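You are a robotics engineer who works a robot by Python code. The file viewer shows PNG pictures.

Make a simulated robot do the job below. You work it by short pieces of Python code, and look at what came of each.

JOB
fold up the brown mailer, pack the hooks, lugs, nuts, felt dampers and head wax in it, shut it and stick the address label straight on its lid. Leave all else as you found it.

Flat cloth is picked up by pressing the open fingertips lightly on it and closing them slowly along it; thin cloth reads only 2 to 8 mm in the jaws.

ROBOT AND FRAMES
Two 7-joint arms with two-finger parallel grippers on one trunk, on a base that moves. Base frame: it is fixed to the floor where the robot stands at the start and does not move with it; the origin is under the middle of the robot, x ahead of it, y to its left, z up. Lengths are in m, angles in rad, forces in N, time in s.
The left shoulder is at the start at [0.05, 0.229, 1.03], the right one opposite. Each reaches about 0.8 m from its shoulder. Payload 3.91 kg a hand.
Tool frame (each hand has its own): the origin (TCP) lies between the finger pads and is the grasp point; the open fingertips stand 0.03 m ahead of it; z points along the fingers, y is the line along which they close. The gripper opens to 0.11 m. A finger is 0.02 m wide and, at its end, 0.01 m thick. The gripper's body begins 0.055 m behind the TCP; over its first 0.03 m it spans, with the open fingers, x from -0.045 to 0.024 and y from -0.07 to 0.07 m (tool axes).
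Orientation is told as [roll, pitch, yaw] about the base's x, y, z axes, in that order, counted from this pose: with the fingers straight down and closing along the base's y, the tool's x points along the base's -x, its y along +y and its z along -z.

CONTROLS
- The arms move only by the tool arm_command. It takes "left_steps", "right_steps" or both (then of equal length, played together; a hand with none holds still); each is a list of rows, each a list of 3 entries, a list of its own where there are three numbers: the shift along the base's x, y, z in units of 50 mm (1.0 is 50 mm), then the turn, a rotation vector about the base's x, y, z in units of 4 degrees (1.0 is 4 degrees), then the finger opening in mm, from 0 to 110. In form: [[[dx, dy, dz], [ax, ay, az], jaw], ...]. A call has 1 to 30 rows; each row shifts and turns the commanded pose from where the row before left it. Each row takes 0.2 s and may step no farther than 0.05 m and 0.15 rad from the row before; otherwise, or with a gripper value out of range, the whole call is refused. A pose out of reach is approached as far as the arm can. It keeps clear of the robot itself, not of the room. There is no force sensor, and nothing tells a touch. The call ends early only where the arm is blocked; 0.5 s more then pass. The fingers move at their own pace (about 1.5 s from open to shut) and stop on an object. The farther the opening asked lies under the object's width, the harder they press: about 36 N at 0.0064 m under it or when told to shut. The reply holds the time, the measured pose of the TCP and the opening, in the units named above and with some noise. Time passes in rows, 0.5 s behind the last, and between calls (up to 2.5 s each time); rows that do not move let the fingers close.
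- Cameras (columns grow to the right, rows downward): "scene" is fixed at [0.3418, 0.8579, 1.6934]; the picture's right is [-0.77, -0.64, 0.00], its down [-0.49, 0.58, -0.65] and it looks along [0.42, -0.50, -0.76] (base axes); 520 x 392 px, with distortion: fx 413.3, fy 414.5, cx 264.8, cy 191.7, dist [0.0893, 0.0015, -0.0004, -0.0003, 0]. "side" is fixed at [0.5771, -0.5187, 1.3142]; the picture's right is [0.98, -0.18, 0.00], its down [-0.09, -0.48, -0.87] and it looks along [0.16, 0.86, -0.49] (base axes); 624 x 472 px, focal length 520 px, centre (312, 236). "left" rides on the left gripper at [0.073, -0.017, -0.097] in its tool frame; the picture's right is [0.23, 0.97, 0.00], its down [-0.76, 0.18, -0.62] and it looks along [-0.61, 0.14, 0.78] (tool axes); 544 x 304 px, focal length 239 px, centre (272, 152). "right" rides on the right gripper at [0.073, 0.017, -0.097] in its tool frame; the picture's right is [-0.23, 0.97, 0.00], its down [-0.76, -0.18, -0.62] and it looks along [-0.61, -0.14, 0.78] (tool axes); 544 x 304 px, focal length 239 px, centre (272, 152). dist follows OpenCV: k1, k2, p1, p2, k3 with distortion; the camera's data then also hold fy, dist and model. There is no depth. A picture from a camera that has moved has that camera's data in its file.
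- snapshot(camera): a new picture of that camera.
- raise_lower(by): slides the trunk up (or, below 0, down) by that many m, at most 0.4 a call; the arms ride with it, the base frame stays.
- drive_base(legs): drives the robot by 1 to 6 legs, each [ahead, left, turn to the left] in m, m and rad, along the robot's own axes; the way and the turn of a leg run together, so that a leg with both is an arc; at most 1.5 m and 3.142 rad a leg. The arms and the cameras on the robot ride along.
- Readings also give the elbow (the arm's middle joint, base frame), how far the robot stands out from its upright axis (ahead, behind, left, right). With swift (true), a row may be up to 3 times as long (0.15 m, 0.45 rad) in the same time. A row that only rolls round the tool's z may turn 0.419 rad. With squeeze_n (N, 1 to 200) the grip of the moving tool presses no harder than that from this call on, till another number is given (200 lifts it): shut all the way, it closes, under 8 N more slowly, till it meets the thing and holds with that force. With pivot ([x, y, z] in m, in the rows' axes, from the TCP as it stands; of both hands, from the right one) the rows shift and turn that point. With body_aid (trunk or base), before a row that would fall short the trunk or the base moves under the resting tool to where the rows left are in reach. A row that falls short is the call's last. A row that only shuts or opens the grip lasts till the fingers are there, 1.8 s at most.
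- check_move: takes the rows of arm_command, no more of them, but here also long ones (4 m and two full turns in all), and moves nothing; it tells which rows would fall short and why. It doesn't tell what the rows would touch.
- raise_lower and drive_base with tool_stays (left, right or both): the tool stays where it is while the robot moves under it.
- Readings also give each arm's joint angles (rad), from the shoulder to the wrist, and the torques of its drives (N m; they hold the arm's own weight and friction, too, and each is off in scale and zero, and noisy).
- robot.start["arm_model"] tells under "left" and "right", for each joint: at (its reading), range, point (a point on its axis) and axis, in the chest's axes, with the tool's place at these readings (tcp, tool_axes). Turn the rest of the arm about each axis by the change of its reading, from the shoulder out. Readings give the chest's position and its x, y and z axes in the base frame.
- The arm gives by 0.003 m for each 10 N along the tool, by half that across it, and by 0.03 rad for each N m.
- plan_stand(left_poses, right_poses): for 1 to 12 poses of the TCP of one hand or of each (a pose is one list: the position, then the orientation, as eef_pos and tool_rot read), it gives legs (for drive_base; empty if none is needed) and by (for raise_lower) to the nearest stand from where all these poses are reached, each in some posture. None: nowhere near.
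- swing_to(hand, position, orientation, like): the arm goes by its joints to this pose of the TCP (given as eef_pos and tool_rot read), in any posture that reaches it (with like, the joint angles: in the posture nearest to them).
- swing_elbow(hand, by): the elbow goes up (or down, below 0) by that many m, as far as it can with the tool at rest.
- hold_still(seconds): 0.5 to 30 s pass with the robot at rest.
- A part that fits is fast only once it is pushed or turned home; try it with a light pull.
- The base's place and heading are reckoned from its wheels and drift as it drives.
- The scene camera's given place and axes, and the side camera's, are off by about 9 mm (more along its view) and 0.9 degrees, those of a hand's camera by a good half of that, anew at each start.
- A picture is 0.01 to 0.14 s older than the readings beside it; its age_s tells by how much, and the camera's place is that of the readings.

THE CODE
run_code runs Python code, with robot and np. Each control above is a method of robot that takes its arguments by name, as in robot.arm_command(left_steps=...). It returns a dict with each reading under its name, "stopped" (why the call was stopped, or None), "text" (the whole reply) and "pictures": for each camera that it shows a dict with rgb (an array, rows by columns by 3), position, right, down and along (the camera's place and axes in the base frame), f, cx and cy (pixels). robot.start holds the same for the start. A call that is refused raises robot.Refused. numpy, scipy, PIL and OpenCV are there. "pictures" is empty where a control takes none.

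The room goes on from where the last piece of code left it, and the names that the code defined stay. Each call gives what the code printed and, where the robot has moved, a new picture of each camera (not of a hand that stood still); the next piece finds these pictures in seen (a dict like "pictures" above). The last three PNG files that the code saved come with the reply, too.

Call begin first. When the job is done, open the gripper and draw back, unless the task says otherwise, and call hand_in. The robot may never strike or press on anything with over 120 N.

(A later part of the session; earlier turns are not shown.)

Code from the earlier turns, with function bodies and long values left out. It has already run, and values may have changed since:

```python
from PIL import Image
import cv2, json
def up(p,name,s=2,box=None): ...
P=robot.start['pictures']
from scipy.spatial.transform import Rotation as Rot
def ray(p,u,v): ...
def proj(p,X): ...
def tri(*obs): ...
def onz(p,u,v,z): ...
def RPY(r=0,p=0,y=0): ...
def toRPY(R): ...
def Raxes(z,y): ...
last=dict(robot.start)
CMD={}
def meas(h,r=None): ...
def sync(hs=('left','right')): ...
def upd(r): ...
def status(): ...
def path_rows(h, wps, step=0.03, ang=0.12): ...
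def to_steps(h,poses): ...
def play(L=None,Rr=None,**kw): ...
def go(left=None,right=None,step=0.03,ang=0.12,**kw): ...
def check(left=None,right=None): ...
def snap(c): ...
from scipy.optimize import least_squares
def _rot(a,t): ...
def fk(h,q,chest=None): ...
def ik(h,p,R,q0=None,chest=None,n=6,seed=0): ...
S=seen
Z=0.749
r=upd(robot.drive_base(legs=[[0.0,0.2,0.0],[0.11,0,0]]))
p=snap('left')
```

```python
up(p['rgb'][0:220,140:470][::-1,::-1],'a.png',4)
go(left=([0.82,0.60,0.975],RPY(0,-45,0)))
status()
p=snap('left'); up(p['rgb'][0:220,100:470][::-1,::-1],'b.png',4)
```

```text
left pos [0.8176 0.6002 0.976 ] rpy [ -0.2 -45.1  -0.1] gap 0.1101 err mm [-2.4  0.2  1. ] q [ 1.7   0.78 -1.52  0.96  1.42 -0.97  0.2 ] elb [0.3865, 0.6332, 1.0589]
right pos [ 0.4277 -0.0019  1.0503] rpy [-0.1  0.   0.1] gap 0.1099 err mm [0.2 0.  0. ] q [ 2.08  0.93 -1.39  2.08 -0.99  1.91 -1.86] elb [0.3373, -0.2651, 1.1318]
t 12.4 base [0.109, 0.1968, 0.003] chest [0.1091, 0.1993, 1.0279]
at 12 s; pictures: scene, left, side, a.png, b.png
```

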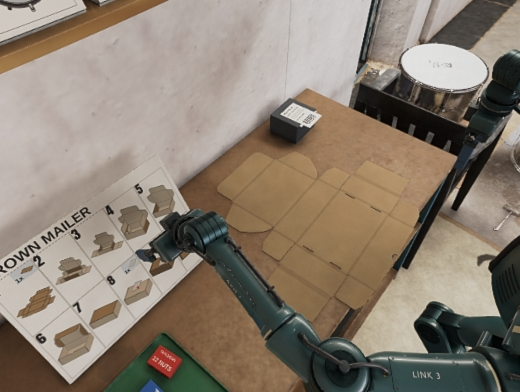

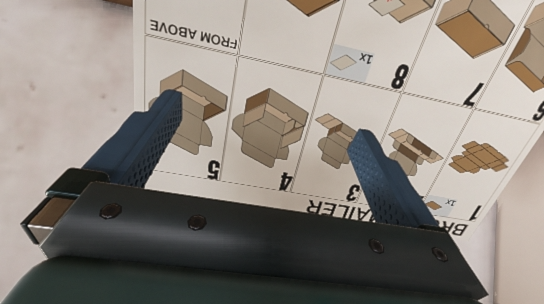

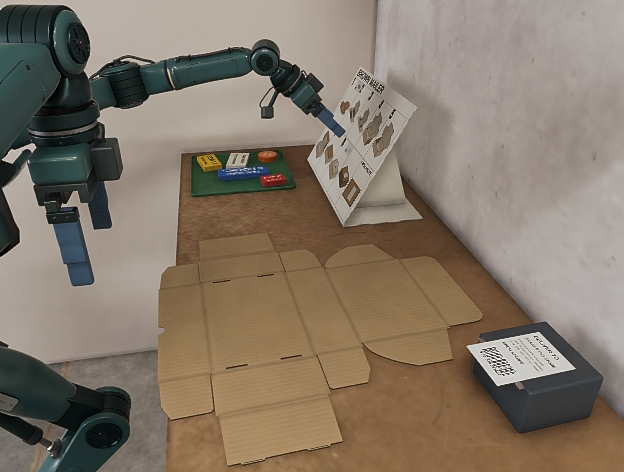

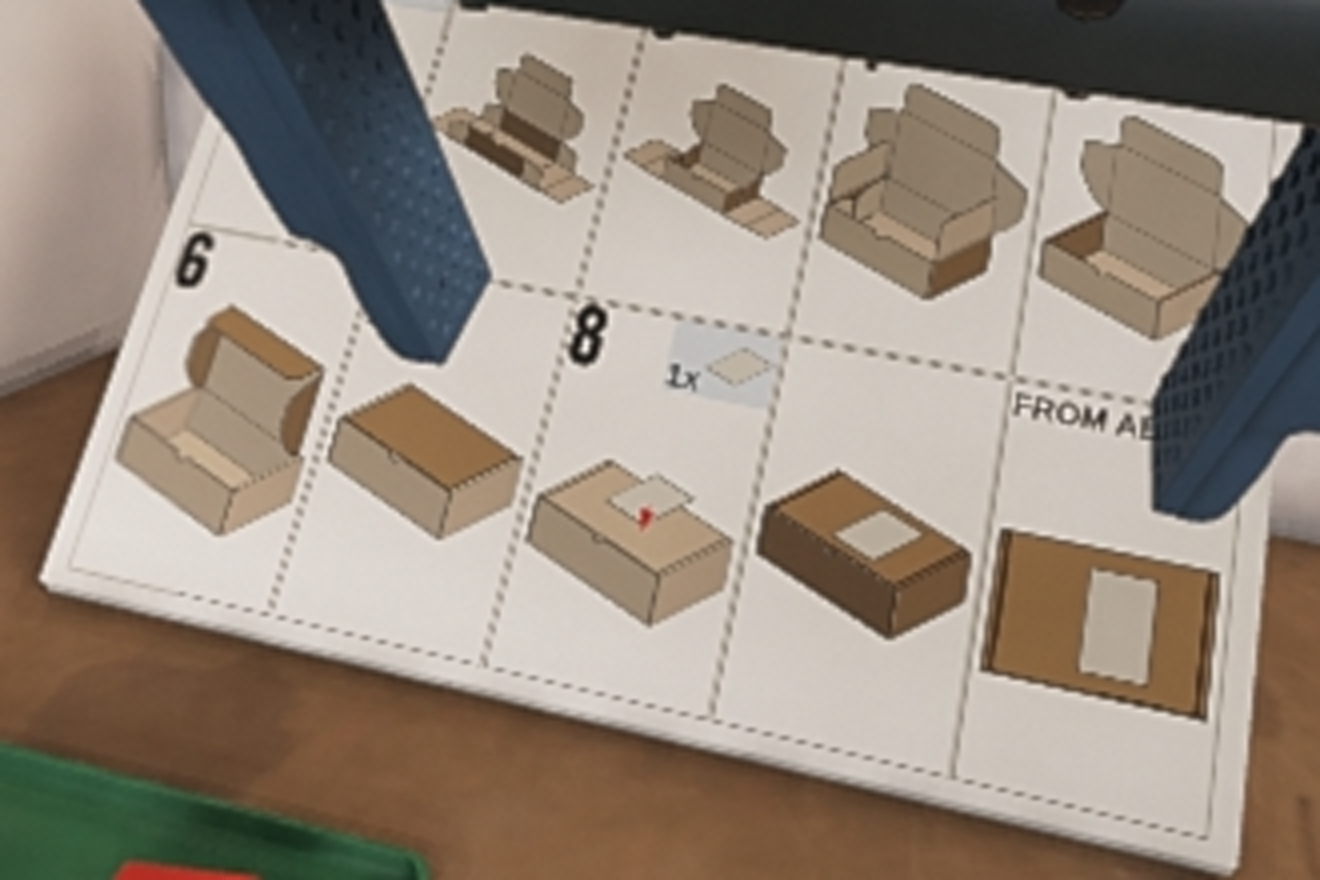

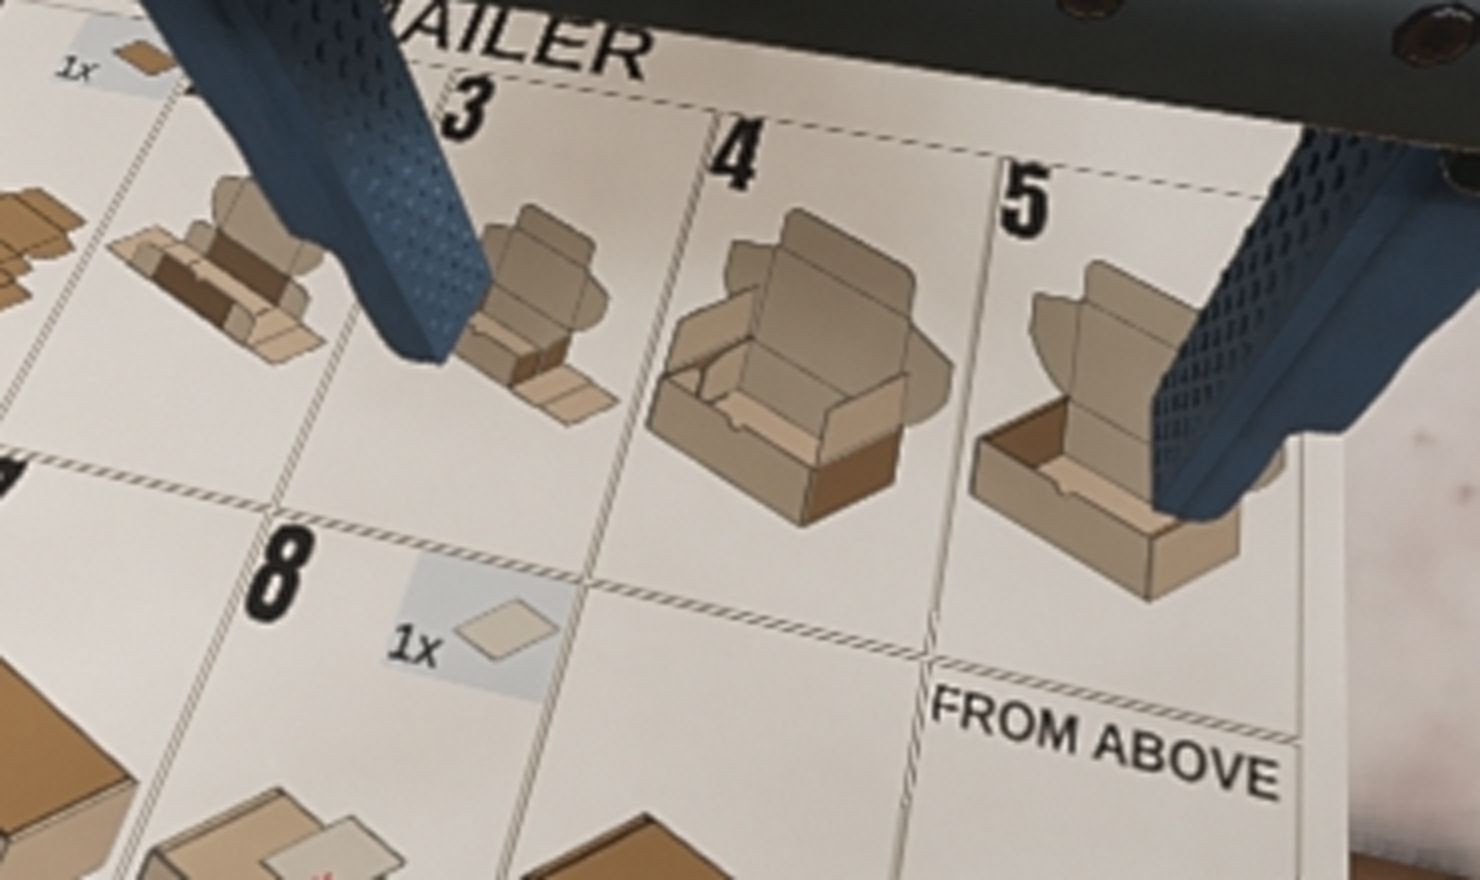

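```python
go(left=([0.79,0.55,0.89],RPY(0,-40,0)))
pc=snap('left'); up(pc['rgb'][0:220,100:470][::-1,::-1],'a.png',4)
go(left=[([0.70,0.5,0.97],RPY(0,-20,0)),([0.56,0.36,0.92],RPY(0,10,0))])
status()
p1=snap('left'); up(p1['rgb'][0:240][::-1,::-1],'b.png',3)
```

```text
left pos [0.5578 0.3593 0.9203] rpy [-0.2  9.9  0.2] gap 0.1101 err mm [-2.2 -0.7  0.3] q [ 1.75  0.65 -1.57  1.64  1.87 -1.76  1.02] elb [0.4099, 0.6029, 1.0769]
right pos [ 0.4278 -0.0021  1.0504] rpy [-0.1  0.   0.1] gap 0.1099 err mm [ 0.3 -0.2  0.1] q [ 2.08  0.93 -1.39  2.08 -0.99  1.91 -1.86] elb [0.3338, -0.2662, 1.1325]
t 17.2 base [0.109, 0.1968, 0.003] chest [0.1076, 0.1987, 1.0312]
at 17 s; pictures: scene, left, side, a.png, b.png
```

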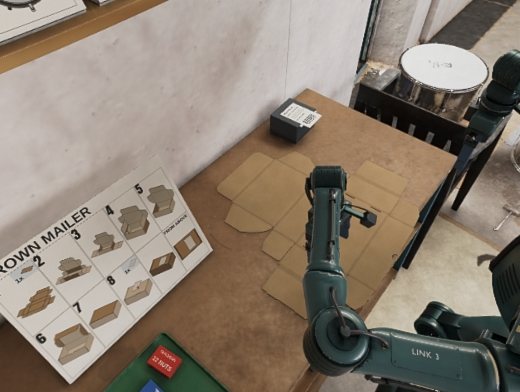

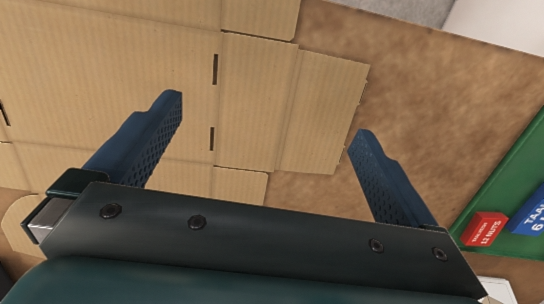

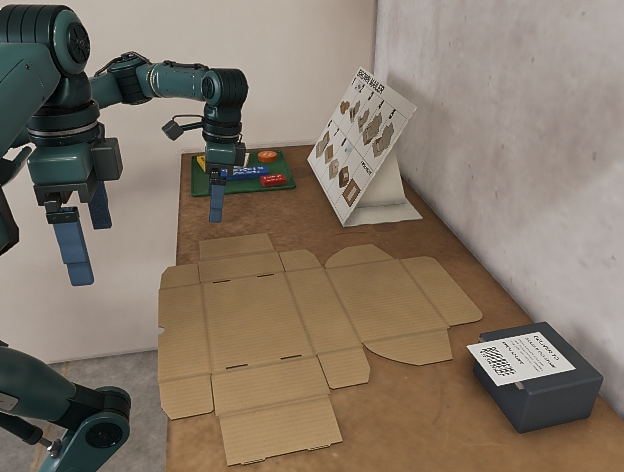

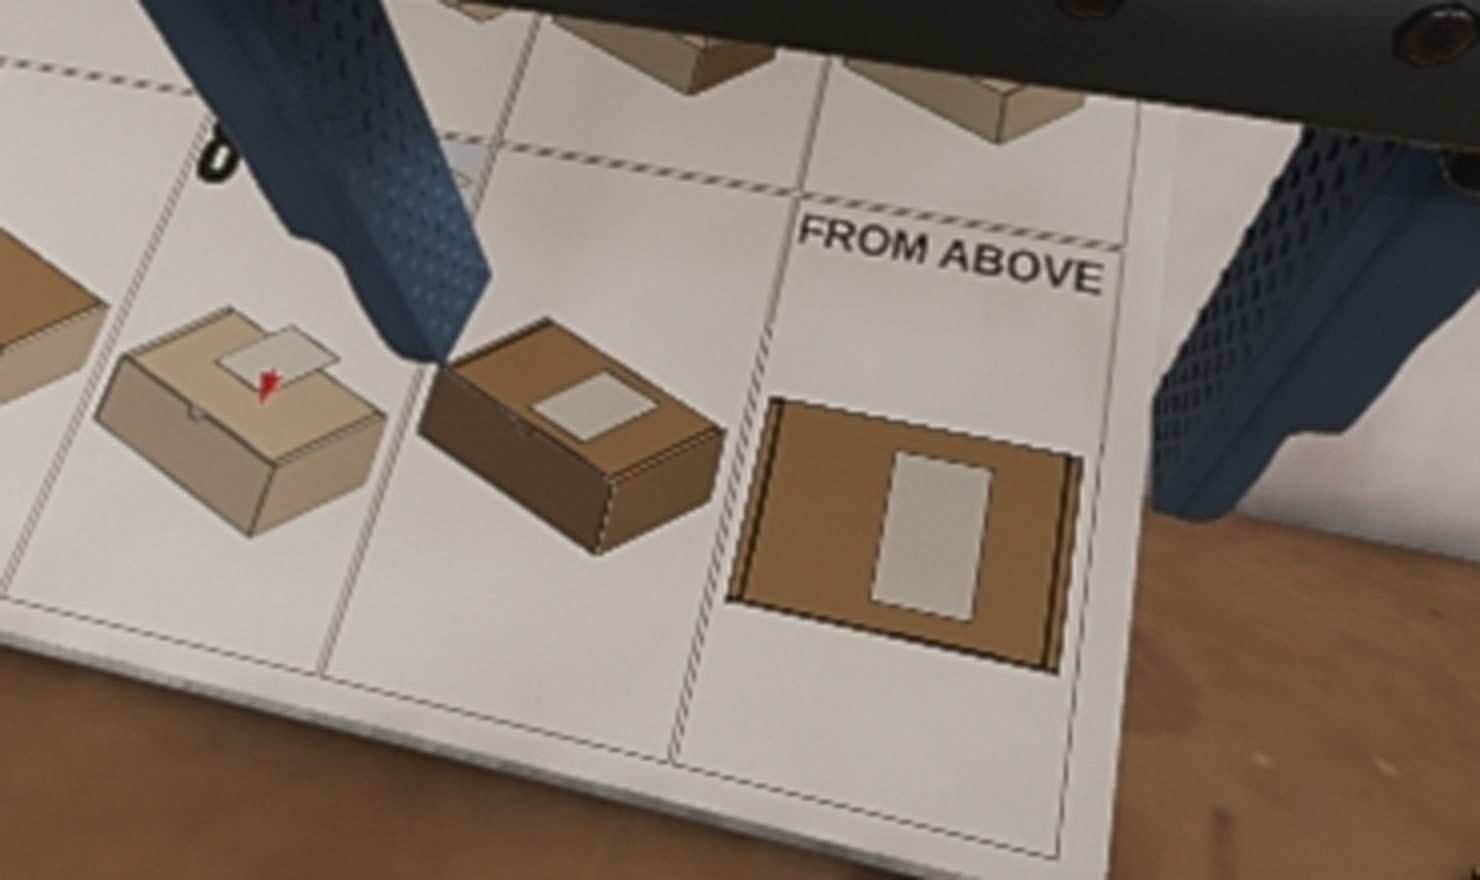

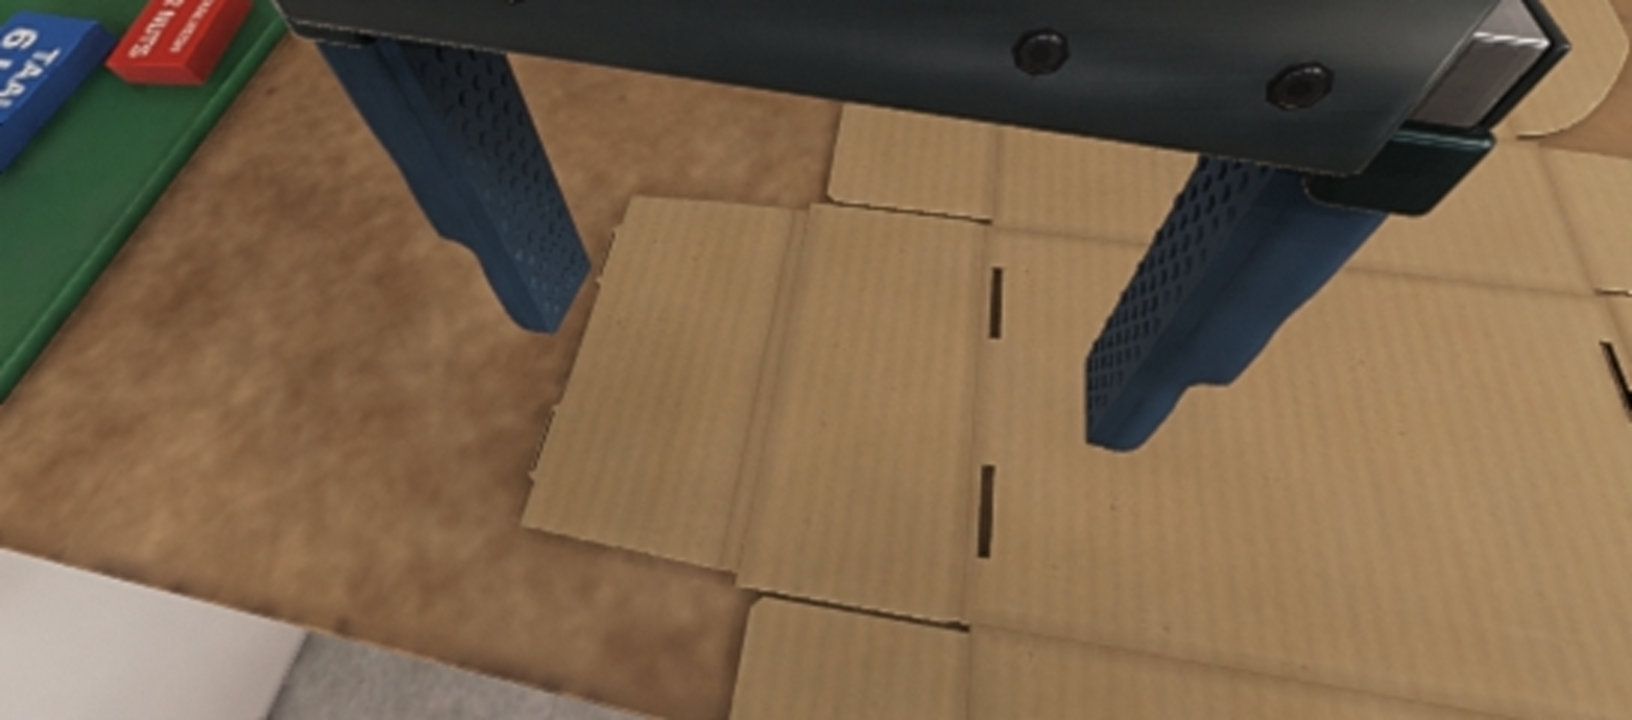

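```python
CAL=[]
def grab(h):
    robot.hold_still(seconds=0.5)
    r=robot.snapshot(camera=h); upd(r); p=r['pictures'][h]
    CAL.append(dict(h=h,p=p,pose=meas(h),side=snap('side'),scene=snap('scene'),poses={k:meas(k) for k in ('left','right')}))
go(right=([0.40,-0.10,1.0],RPY()))
for pos,o in [((0.55,0.25,0.95),(0,10,0)),((0.56,0.33,0.90),(0,0,-35)),((0.60,0.36,0.88),(0,0,-75)),((0.53,0.22,0.85),(0,-15,-5)),((0.58,0.15,0.92),(0,10,35)),((0.66,0.25,0.95),(0,15,0))]:
    if not go(left=(pos,RPY(*o))): break
    grab('left')
go(left=([0.40,0.50,1.0],RPY()))
for pos,o in [((0.55,0.15,0.95),(0,10,0)),((0.57,0.07,0.90),(0,0,35)),((0.61,0.04,0.88),(0,0,75)),((0.53,0.18,0.85),(0,-15,5)),((0.58,0.25,0.92),(0,10,-35)),((0.66,0.15,0.95),(0,15,0))]:
    if not go(right=(pos,RPY(*o))): break
    grab('right')
status()
ims=[c['p']['rgb'] for c in CAL]
while len(ims)%3: ims.append(ims[0]*0)
Image.fromarray(np.vstack([np.hstack(ims[i:i+3]) for i in range(0,len(ims),3)])).save('a.png')
```

```text
left pos [0.3978 0.5011 1.0019] rpy [-0.1  0.2  0.3] gap 0.1101 err mm [-2.2  1.1  1.9] q [ 2.02  1.34 -1.43  2.26  2.05 -1.94  1.01] elb [0.236, 0.726, 1.0763]
right pos [0.6362 0.1655 0.9616] rpy [ -5.9  14.2 -22.9] gap 0.1099 err mm [-23.8  15.5  11.6] q [ 1.78  0.06 -1.57  0.83 -1.22  1.9  -1.92] elb [0.4617, -0.0297, 1.097]
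t 48.9 base [0.1073, 0.1981, 0.006] chest [0.1071, 0.1988, 1.0323]
at 49 s; pictures: scene, right, left, side, a.png
```

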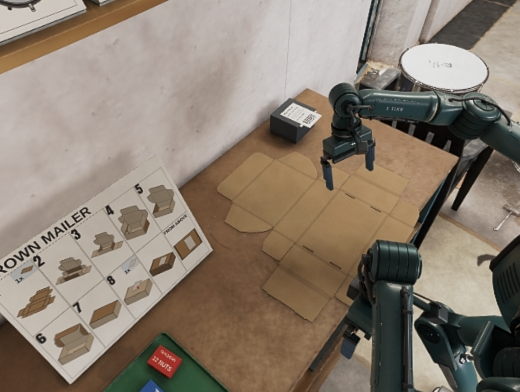

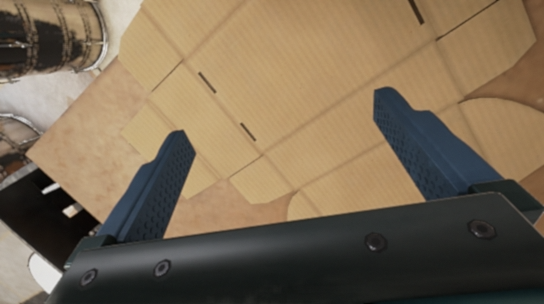

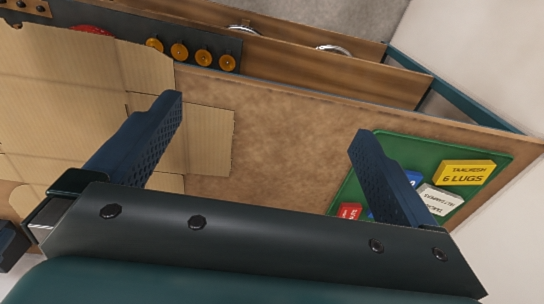

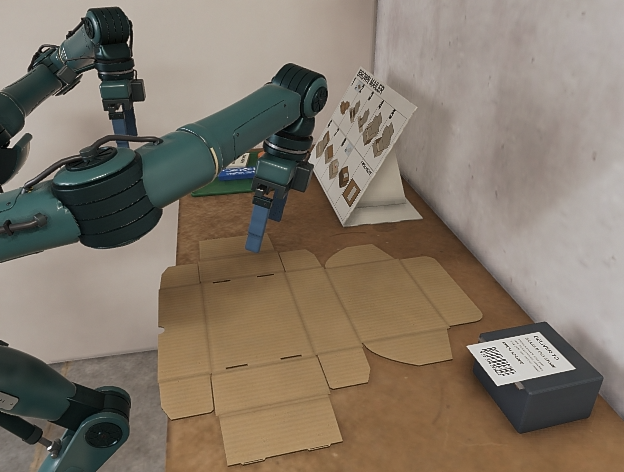

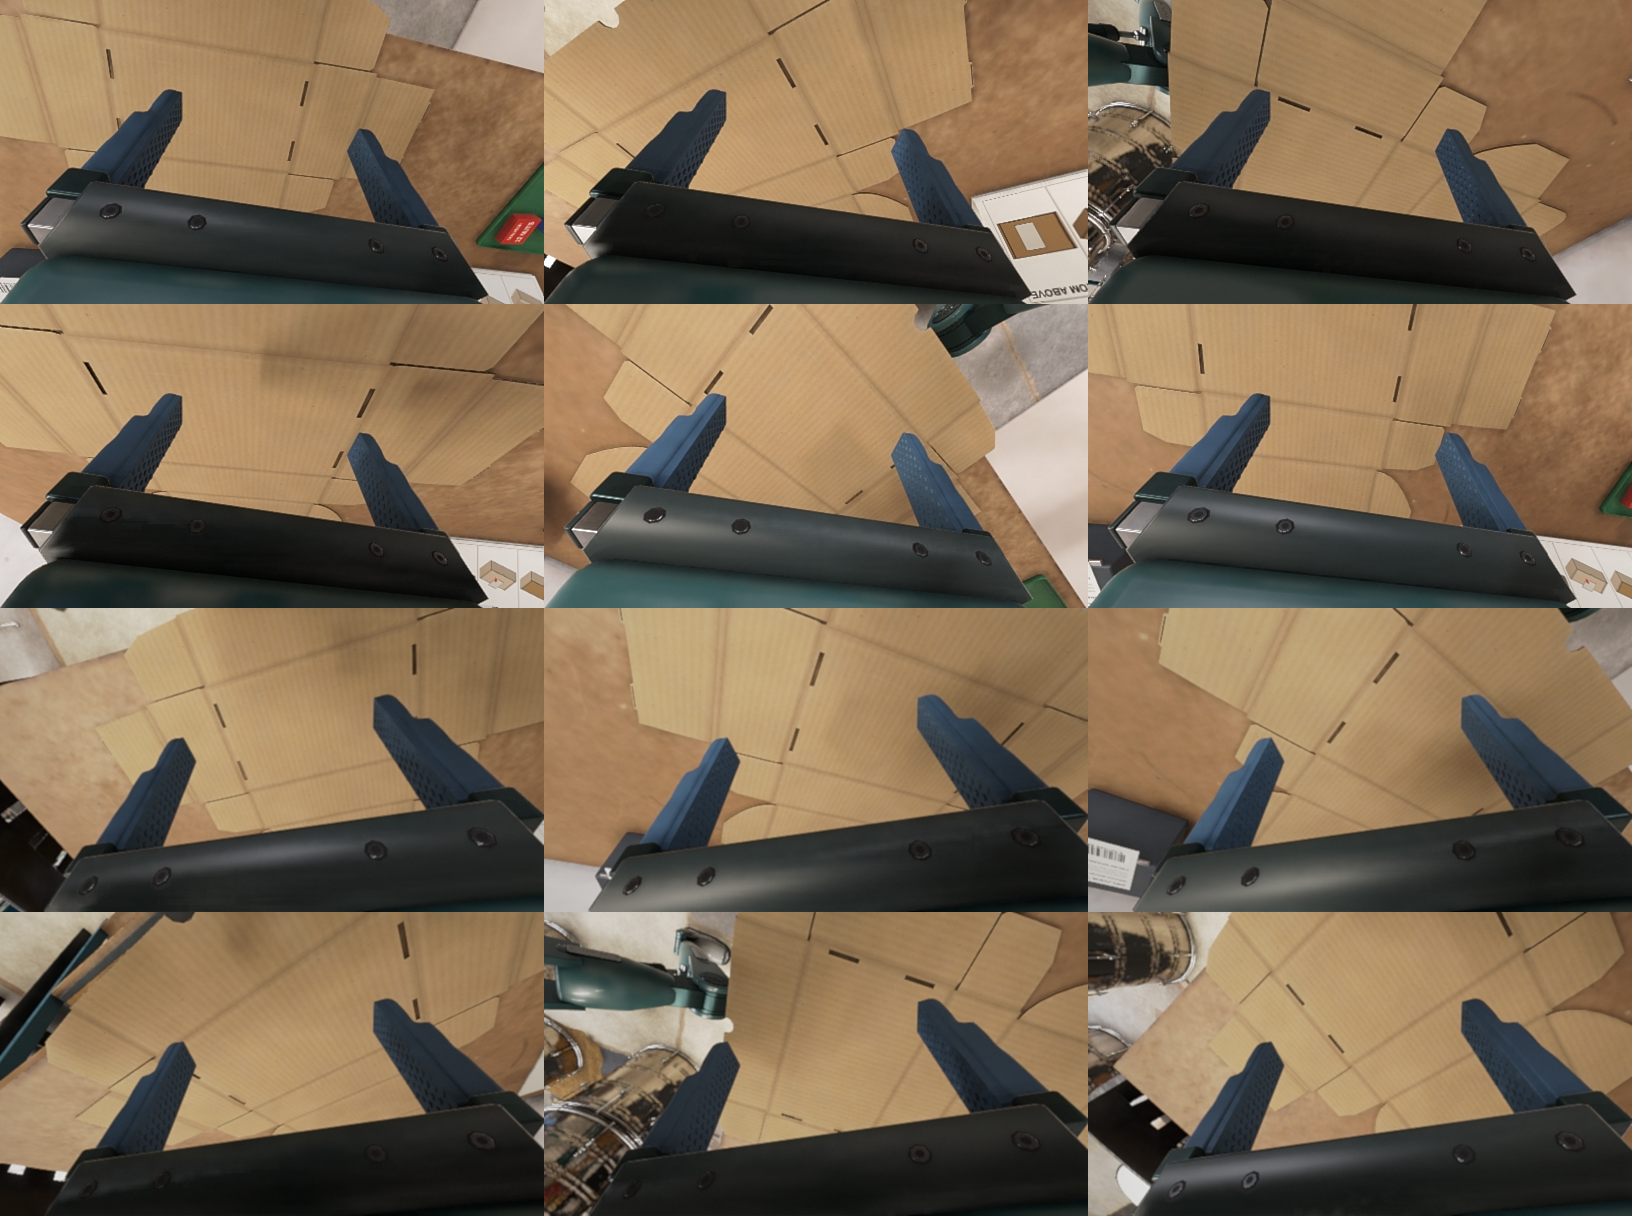

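```python
for c in CAL: print(c['h'],c['pose'][0],np.degrees(toRPY(c['pose'][1])).round(1))
sync()
r=upd(robot.arm_command(right_steps=[[[0,0,0],[0,0,0],110]]))
print(r['text']); print(r.keys())
print(robot.check_move(right_steps=to_steps('right',path_rows('right',[([0.66,0.15,0.95],RPY(0,15,0))])))['text'])
```

```text
left [0.5465 0.2502 0.9504] [-0.1  9.9  0.3]
left [0.5593 0.3326 0.9008] [  0.   -0.1 -35.2]
left [0.5975 0.3606 0.8831] [  0.1   0.2 -75.3]
left [0.5288 0.2205 0.8524] [  0.  -15.1  -4.7]
left [0.579  0.1499 0.9232] [ 0.1  9.9 35.2]
left [0.6583 0.2508 0.9538] [ 0.3 15.1  0.2]
right [0.5504 0.15   0.9491] [ 0.2 10.1  0.2]
right [0.57   0.0708 0.9015] [ 0.  -0.1 35.2]
right [0.5873 0.0562 0.8919] [ 0.1  0.  52.9]
right [0.5068 0.1976 0.8615] [  5.6 -14.  -18. ]
right [0.556  0.2656 0.9288] [ -3.7   9.4 -57.4]
right [0.6362 0.1655 0.9616] [ -5.9  14.2 -22.9]
time_s: 49.6
left_eef_pos: [0.3978, 0.5012, 1.0019]
left_tool_rot: [-0.001, 0.003, 0.005]
left_finger_gap: 0.1101
left_joint angles: [2.023, 1.342, -1.429, 2.255, 2.046, -1.943, 1.012]
left_joint torques: [6.77, -2.57, 3.64, -2.58, 0.02, 0.0, -0.03]
left_elbow: [0.236, 0.726, 1.0763]
right_eef_pos: [0.6359, 0.166, 0.9615]
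right_tool_rot: [-0.102, 0.243, -0.402]
right_finger_gap: 0.1099
right_joint angles: [1.78, 0.065, -1.571, 0.836, -1.225, 1.902, -1.92]
right_joint torques: [15.22, 0.71, 4.8, -0.98, 0.24, 0.2, -0.05]
right_elbow: [0.4617, -0.0297, 1.097]
right joints allow a turn about the tool's z of: [5.061, -1.047]
trunk travel left (down, up): [-0.254, 0.249]
robot x, y, heading: [0.1073, 0.1981, 0.006]
stands out: [0.633, 0.295, 0.59, 0.295]
chest position: [0.1071, 0.1988, 1.0323]
chest axes: [[1.0, 0.0028, 0.0], [-0.0028, 1.0, 0.0], [0.0, 0.0, 1.0]]
dict_keys(['stopped', 'text', 'time_s', 'left_eef_pos', 'left_tool_rot', 'left_finger_gap', 'left_joint angles', 'left_joint torques', 'left_elbow', 'right_eef_pos', 'right_tool_rot', 'right_finger_gap', 'right_joint angles', 'right_joint torques', 'right_elbow', "right joints allow a turn about the tool's z of", 'trunk travel left (down, up)', 'robot x, y, heading', 'stands out', 'chest position', 'chest axes', 'pictures'])
every row is in reach
at 50 s; pictures: scene, side
```

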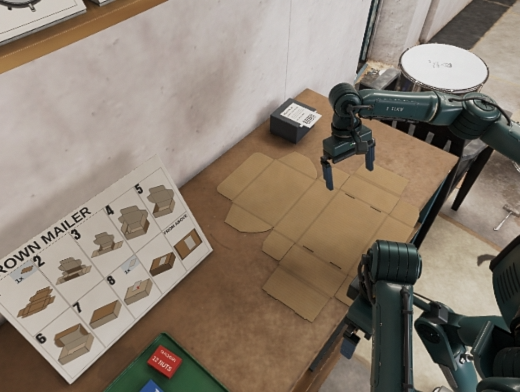

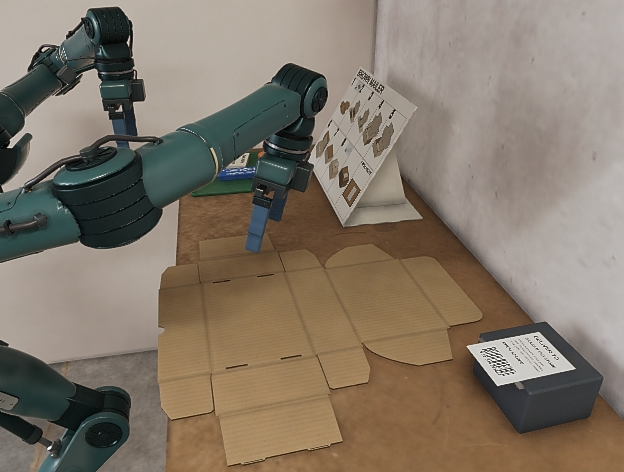

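```python
import re
KNOWN=('time_s','left_','right_','left joints','right joints','trunk travel','robot x','stands out','chest ')
def extra(r): return [l for l in r['text'].split('\n') if l.strip() and not l.startswith(KNOWN)]
def play(L=None,Rr=None,pre=True,**kw):
    n=max(len(L or []),len(Rr or []))
    seq={}
    if L: seq['left']=L+[L[-1]]*(n-len(L))
    if Rr: seq['right']=Rr+[Rr[-1]]*(n-len(Rr))
    for i in range(0,n,30):
        args={h+'_steps':to_steps(h,s[i:i+30]) for h,s in seq.items()}
        if pre:
            t=robot.check_move(**args)['text']
            if 'every row is in reach' not in t or 'short' in t:
                raise RuntimeError('PRECHECK: '+t)
        r=upd(robot.arm_command(**args,**kw))
        for h,s in seq.items(): CMD[h]=list(s[min(i+29,n-1)])
        ex=extra(r)
        bad=[h for h in seq if np.linalg.norm(meas(h)[0]-CMD[h][0])>0.015 or Rot.from_matrix(meas(h)[1]@CMD[h][1].T).magnitude()>0.1]
        if ex: print('NOTE',ex)
        if r['stopped'] or bad:
            status(); sync(list(seq)); raise RuntimeError('STOPPED %s %s'%(r['stopped'],bad))
    return True
def ortho(p,z,b=(0.42,1.02,-0.12,0.54),res=0.0005):
    xs=np.arange(b[1],b[0],-res); ys=np.arange(b[3],b[2],-res)
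    X,Y=np.meshgrid(xs,ys,indexing='ij'); W=np.stack([X,Y,np.full_like(X,z)],-1).reshape(-1,3)
    uv=proj(p,W).reshape(len(xs),len(ys),2).astype(np.float32)-0.5
    uv[((W-p['position'])@p['along']).reshape(len(xs),len(ys))<0.01]=-10
    return cv2.remap(p['rgb'],uv[...,0],uv[...,1],cv2.INTER_CUBIC)
slot0=np.array([[0.557,0.316,0.75],[0.637,0.321,0.75],[0.571,0.090,0.75],[0.651,0.095,0.75]])
tiles=[]
for c in CAL+[dict(p=P['side']),dict(p=P['scene'])]:
    tiles.append(np.vstack([ortho(c['p'],0.75,(s[0]-.03,s[0]+.0299,s[1]-.025,s[1]+.0249)) for s in slot0]))
Image.fromarray(np.hstack(tiles)).save('a.png')
```

```text
at 50 s; pictures: a.png
```

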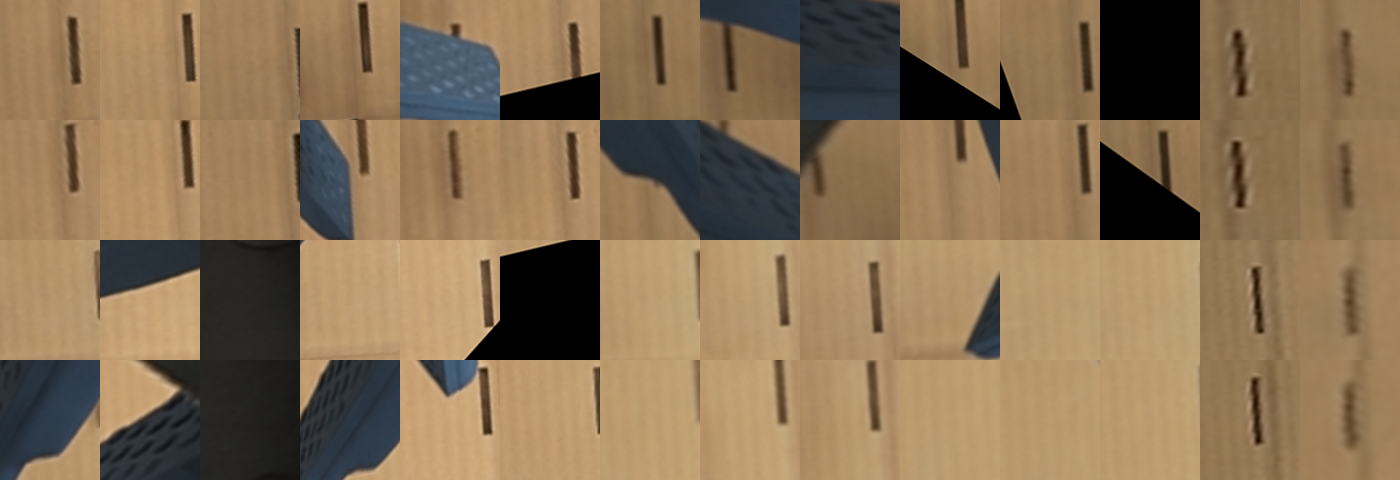

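```python
seeds={0:{2:(110,64),0:(304,93),1:(291,151)},1:{0:(242,73),1:(277,134)},2:{0:(206,104),1:(280,132)},3:{2:(95,74),0:(366,99),1:(338,155)},4:{2:(217,16),3:(170,78),1:(310,193)},5:{3:(113,55),1:(309,85)},
6:{0:(414,51),2:(219,107),3:(241,162)},7:{2:(273,61),3:(251,132)},8:{2:(298,60),3:(249,124)},9:{0:(403,28),1:(416,97),3:(237,187)},10:{0:(300,44),1:(375,69),2:(248,205)},11:{2:(207,82),3:(248,132)}}
def slot_px(p,u,v,z=0.762):
    X=onz(p,u,v,z); b=(X[0]-.0225,X[0]+.0224,X[1]-.006,X[1]+.0059)
    o=ortho(p,z,b,0.00025).astype(float)[...,0]; w=np.clip(np.percentile(o,70)-o,0,None); w=np.clip(w-0.3*w.max(),0,0.3*w.max())
    i,j=np.indices(w.shape); i=(w*i).sum()/w.sum(); j=(w*j).sum()/w.sum()
    return proj(p,[b[1]-i*.00025,b[3]-j*.00025,z])[0]
OBS=[]
for i,d in seeds.items():
    for k,(u,v) in d.items():
        uv=slot_px(CAL[i]['p'],u+.5,v+.5); uv=slot_px(CAL[i]['p'],*uv); OBS.append((i,k,uv))
def corr(p,x):
    M=np.stack([p['right'],p['down'],p['along']],1); U,_,Vt=np.linalg.svd(M); M=U@Vt; q=dict(p)
    q['position']=np.array(p['position'])+M@x[:3]; M=M@Rot.from_rotvec(x[3:6]).as_matrix()
    q['right'],q['down'],q['along']=M.T; return q
def res(x):
    out=[]
    for i,k,uv in OBS:
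        c=CAL[i]; xx=x[0:6] if c['h']=='left' else x[6:12]
        out+=list(proj(corr(c['p'],xx),[x[12+2*k],x[13+2*k],x[20]])[0]-uv)
    return np.r_[out,x[0:3]/.004,x[3:6]/.008,x[6:9]/.004,x[9:12]/.008]
s=least_squares(res,np.r_[np.zeros(12),slot0[:,:2].ravel(),0.76])
print(s.x); print(res(s.x)[:-12].reshape(-1,2).round(1).T)
print(np.sqrt(np.diag(np.linalg.inv(s.jac.T@s.jac))))
for c in CAL:
    pp,R=c['pose']; print(R.T@(c['p']['position']-pp),R.T@c['p']['along'])
```

```text
[-0.0035  0.0012 -0.0074  0.0066  0.0053  0.0069 -0.0009 -0.0021  0.0006  0.0068 -0.0072 -0.0026  0.5535  0.3009  0.6382  0.3056  0.5668  0.0681
  0.6542  0.0735  0.7662]
[[ 0.2  1.7  0.7  0.5  0.3  1.6  2.1 -2.6  1.  -1.3 -6.2  1.4  0.4  0.8  1.1  0.5 -0.4  0.5  0.9 -0.2  1.  -1.  -1.1  0.2  1.4 -0.6  0.2 -0.6 -1.3
   0.4]
 [-2.5 -1.3 -0.5 -1.3  0.2  0.2  1.  -1.4 -0.1  1.4  9.6 -3.8 -0.9 -0.6 -1.5 -0.6 -2.   0.3 -1.3  1.3 -1.2  1.1  1.9 -3.   0.2  0.9  2.1 -0.1 -1.3
   1.1]]
[0.0016 0.0019 0.0017 0.0054 0.0053 0.0039 0.0017 0.0019 0.0018 0.0053 0.0053 0.0044 0.0008 0.0008 0.0007 0.0007 0.0008 0.0009 0.0008 0.0009 0.0012]
[ 0.0729 -0.0175 -0.0977] [-0.6076  0.1395  0.7818]
[ 0.0733 -0.0182 -0.0969] [-0.6077  0.1433  0.781 ]
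[ 0.0735 -0.0175 -0.0971] [-0.6066  0.1434  0.782 ]
[ 0.0739 -0.0162 -0.0965] [-0.6057  0.1398  0.7834]
[ 0.0729 -0.0159 -0.0968] [-0.607   0.1378  0.7827]
[ 0.0731 -0.0181 -0.0973] [-0.6092  0.1411  0.7803]
[ 0.0725  0.0164 -0.0976] [-0.6087 -0.141   0.7808]
[ 0.0718  0.0167 -0.0988] [-0.6041 -0.143   0.7839]
[ 0.0718  0.0175 -0.0977] [-0.6056 -0.1441  0.7827]
[ 0.0707  0.015  -0.0994] [-0.6042 -0.1387  0.7845]
[ 0.0722  0.0179 -0.0987] [-0.606  -0.1438  0.7824]
[ 0.0737  0.0183 -0.0968] [-0.6097 -0.1425  0.7797]
at 50 s; pictures: none, as the robot has not moved
```

```python
OBS=[o for o in OBS if not (o[0]==4 and o[1]==3)]
s=least_squares(res,s.x,loss='soft_l1',f_scale=1.0)
print(s.x); print(res(s.x)[:-12].reshape(-1,2).round(1).T)
CX={'left':s.x[0:6],'right':s.x[6:12],'side':np.zeros(6),'scene':np.zeros(6)}
ZT=s.x[20]; SL=np.c_[s.x[12:20].reshape(4,2),np.full(4,ZT)]
def cam(p,name): return corr(p,CX[name])
# masks of own gripper (open)
mL=np.zeros((304,544),np.uint8); cv2.fillPoly(mL,[np.array([(0,304),(0,270),(15,215),(45,175),(75,160),(128,106),(165,84),(187,88),(187,125),(150,186),(375,212),(343,150),(355,124),(378,128),(410,160),(450,222),(495,295),(495,304)])],1)
mR=mL[:,::-1].copy()
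MASK={'left':mL,'right':mR}
def mosaic(items,z,b,res):
    acc=None
    for p,h in items:
        q=cam(p,h); o=ortho(q,z,b,res).astype(float)
        q2=dict(q); m=1-cv2.dilate(MASK[h],np.ones((7,7),np.uint8)) if h in MASK else np.ones(p['rgb'].shape[:2],np.uint8)
        m=m.copy(); m[:2]=0;m[-2:]=0;m[:,:2]=0;m[:,-2:]=0
        q2['rgb']=(m*255).astype(np.uint8); w=(ortho(q2,z,b,res)>250).astype(float)
        xs=np.arange(b[1],b[0],-res); ys=np.arange(b[3],b[2],-res); X,Y=np.meshgrid(xs,ys,indexing='ij')
        d2=(X-q['position'][0])**2+(Y-q['position'][1])**2+(z-q['position'][2])**2
        w=w*(0.05/d2)**4
        acc=[o*w[...,None],w] if acc is None else [acc[0]+o*w[...,None],acc[1]+w]
    return (acc[0]/(acc[1][...,None]+1e-12)).astype(np.uint8)
B=(0.42,1.02,-0.12,0.52)
mo=mosaic([(c['p'],c['h']) for c in CAL],ZT,B,0.0005)
Image.fromarray(mo).save('a.png')
```

```text
[-0.0014 -0.0011 -0.0063  0.0064  0.0039  0.0059 -0.0022 -0.0036  0.0028  0.0076 -0.0013 -0.0009  0.5537  0.3019  0.6377  0.3069  0.5682  0.0686
  0.6529  0.0736  0.7629]
[[ 0.4  0.9  0.4  0.  -0.2  0.9  0.7 -2.1 -0.1 -1.5 -8.2 -0.2  0.5  0.6  0.3  0.  -0.1  0.6 -0.1  0.2 -0.4 -0.6  0.5  0.2 -0.1 -0.   0.2 -0.4 -0.3]
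 [-0.1 -0.1 -0.1 -0.8 -0.2 -0.1  0.3 -0.1  0.1  1.  12.8 -0.3 -0.4 -0.5 -0.1 -0.8 -0.3  0.1  0.2  0.1  0.1  0.3 -4.8 -0.7  0.3  0.9  0.1 -0.2  0.6]]
at 50 s; pictures: a.png
```

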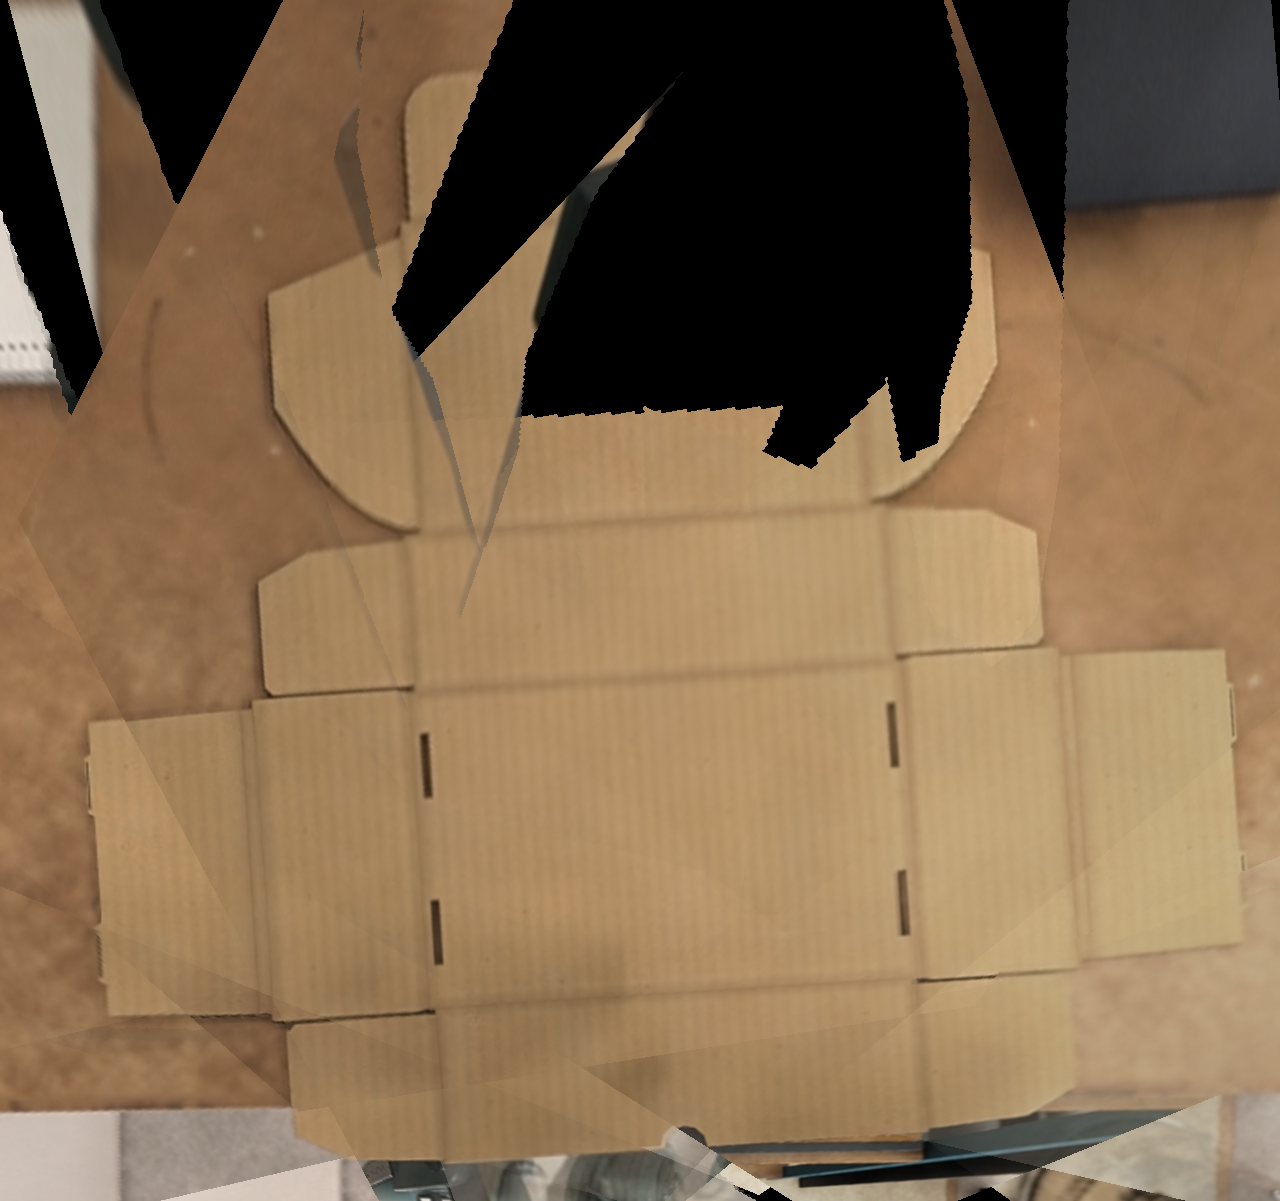

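```python
OBS=[o for o in OBS if (o[0],o[1]) not in ((4,2),(9,1))]
s=least_squares(res,s.x,loss='soft_l1',f_scale=1.0); print(s.x)
CX['left']=s.x[0:6]; CX['right']=s.x[6:12]; ZT=s.x[20]; SL=np.c_[s.x[12:20].reshape(4,2),np.full(4,ZT)]
for pos,o in [((0.76,0.18,0.95),(0,-10,10)),((0.82,0.15,0.90),(0,-25,10)),((0.83,-0.03,0.92),(0,-25,0))]:
    go(right=(pos,RPY(*o))); grab('right')
status()
BC=SL.mean(0); dv=(SL[0]+SL[1]-SL[2]-SL[3]); BA=np.arctan2(-dv[0],dv[1]); print(BC,np.degrees(BA),np.linalg.norm(dv)/2)
def Rz(a): return Rot.from_rotvec([0,0,a]).as_matrix()
def toB(p,c,a):
    q=dict(p); R=Rz(a).T; q['position']=R@(p['position']-c)
    for k in ('right','down','along'): q[k]=R@p[k]
    return q
B=(-0.18,0.42,-0.32,0.32)
mo=mosaic([(toB(c['p'],BC,BA),c['h']) for c in CAL],0,B,0.0005)
def grid(im,b,res,st=0.02):
    im=im.copy()
    for x in np.arange(np.ceil(b[0]/st)*st,b[1],st):
        i=int(round((b[1]-x)/res)); cv2.putText(im,'%d'%round(x*1000),(2,i+4),0,0.4,(255,255,0),1)
        for y in np.arange(np.ceil(b[2]/st)*st,b[3],st):
            j=int(round((b[3]-y)/res)); cv2.circle(im,(j,i),1,(0,0,255),-1)
    for y in np.arange(np.ceil(b[2]/st)*st,b[3],st):
        j=int(round((b[3]-y)/res)); cv2.putText(im,'%d'%round(y*1000),(j-12,12),0,0.35,(255,255,0),1)
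    return im
Image.fromarray(grid(mo,B,0.0005)).save('a.png')
up(CAL[-1]['p'],'b.png',2)
```

```text
[-0.0011 -0.0021 -0.0055  0.0057  0.0042  0.0051 -0.0025 -0.0044  0.0041  0.0067  0.0003 -0.0002  0.5539  0.3019  0.6374  0.3074  0.5686  0.0688
  0.653   0.0739  0.7618]
left pos [0.3978 0.5013 1.0019] rpy [-0.2  0.2  0.3] gap 0.1101 err mm [0.  0.2 0. ] q [ 2.01  1.34 -1.42  2.26  2.05 -1.95  1.01] elb [0.2356, 0.7248, 1.0725]
right pos [ 0.831  -0.0293  0.9186] rpy [ -0.1 -25.3   0. ] gap 0.1099 err mm [ 1.   0.7 -1.4] q [ 1.66  0.3  -1.55  0.6  -1.7   1.25 -2.82] elb [0.459, -0.1022, 1.0604]
t 55.4 base [0.1073, 0.1981, 0.006] chest [0.1083, 0.1998, 1.0325]
[0.6032 0.188  0.7618] 3.712789351159164 0.2338306632542425
at 56 s; pictures: scene, right, side, a.png, b.png
```

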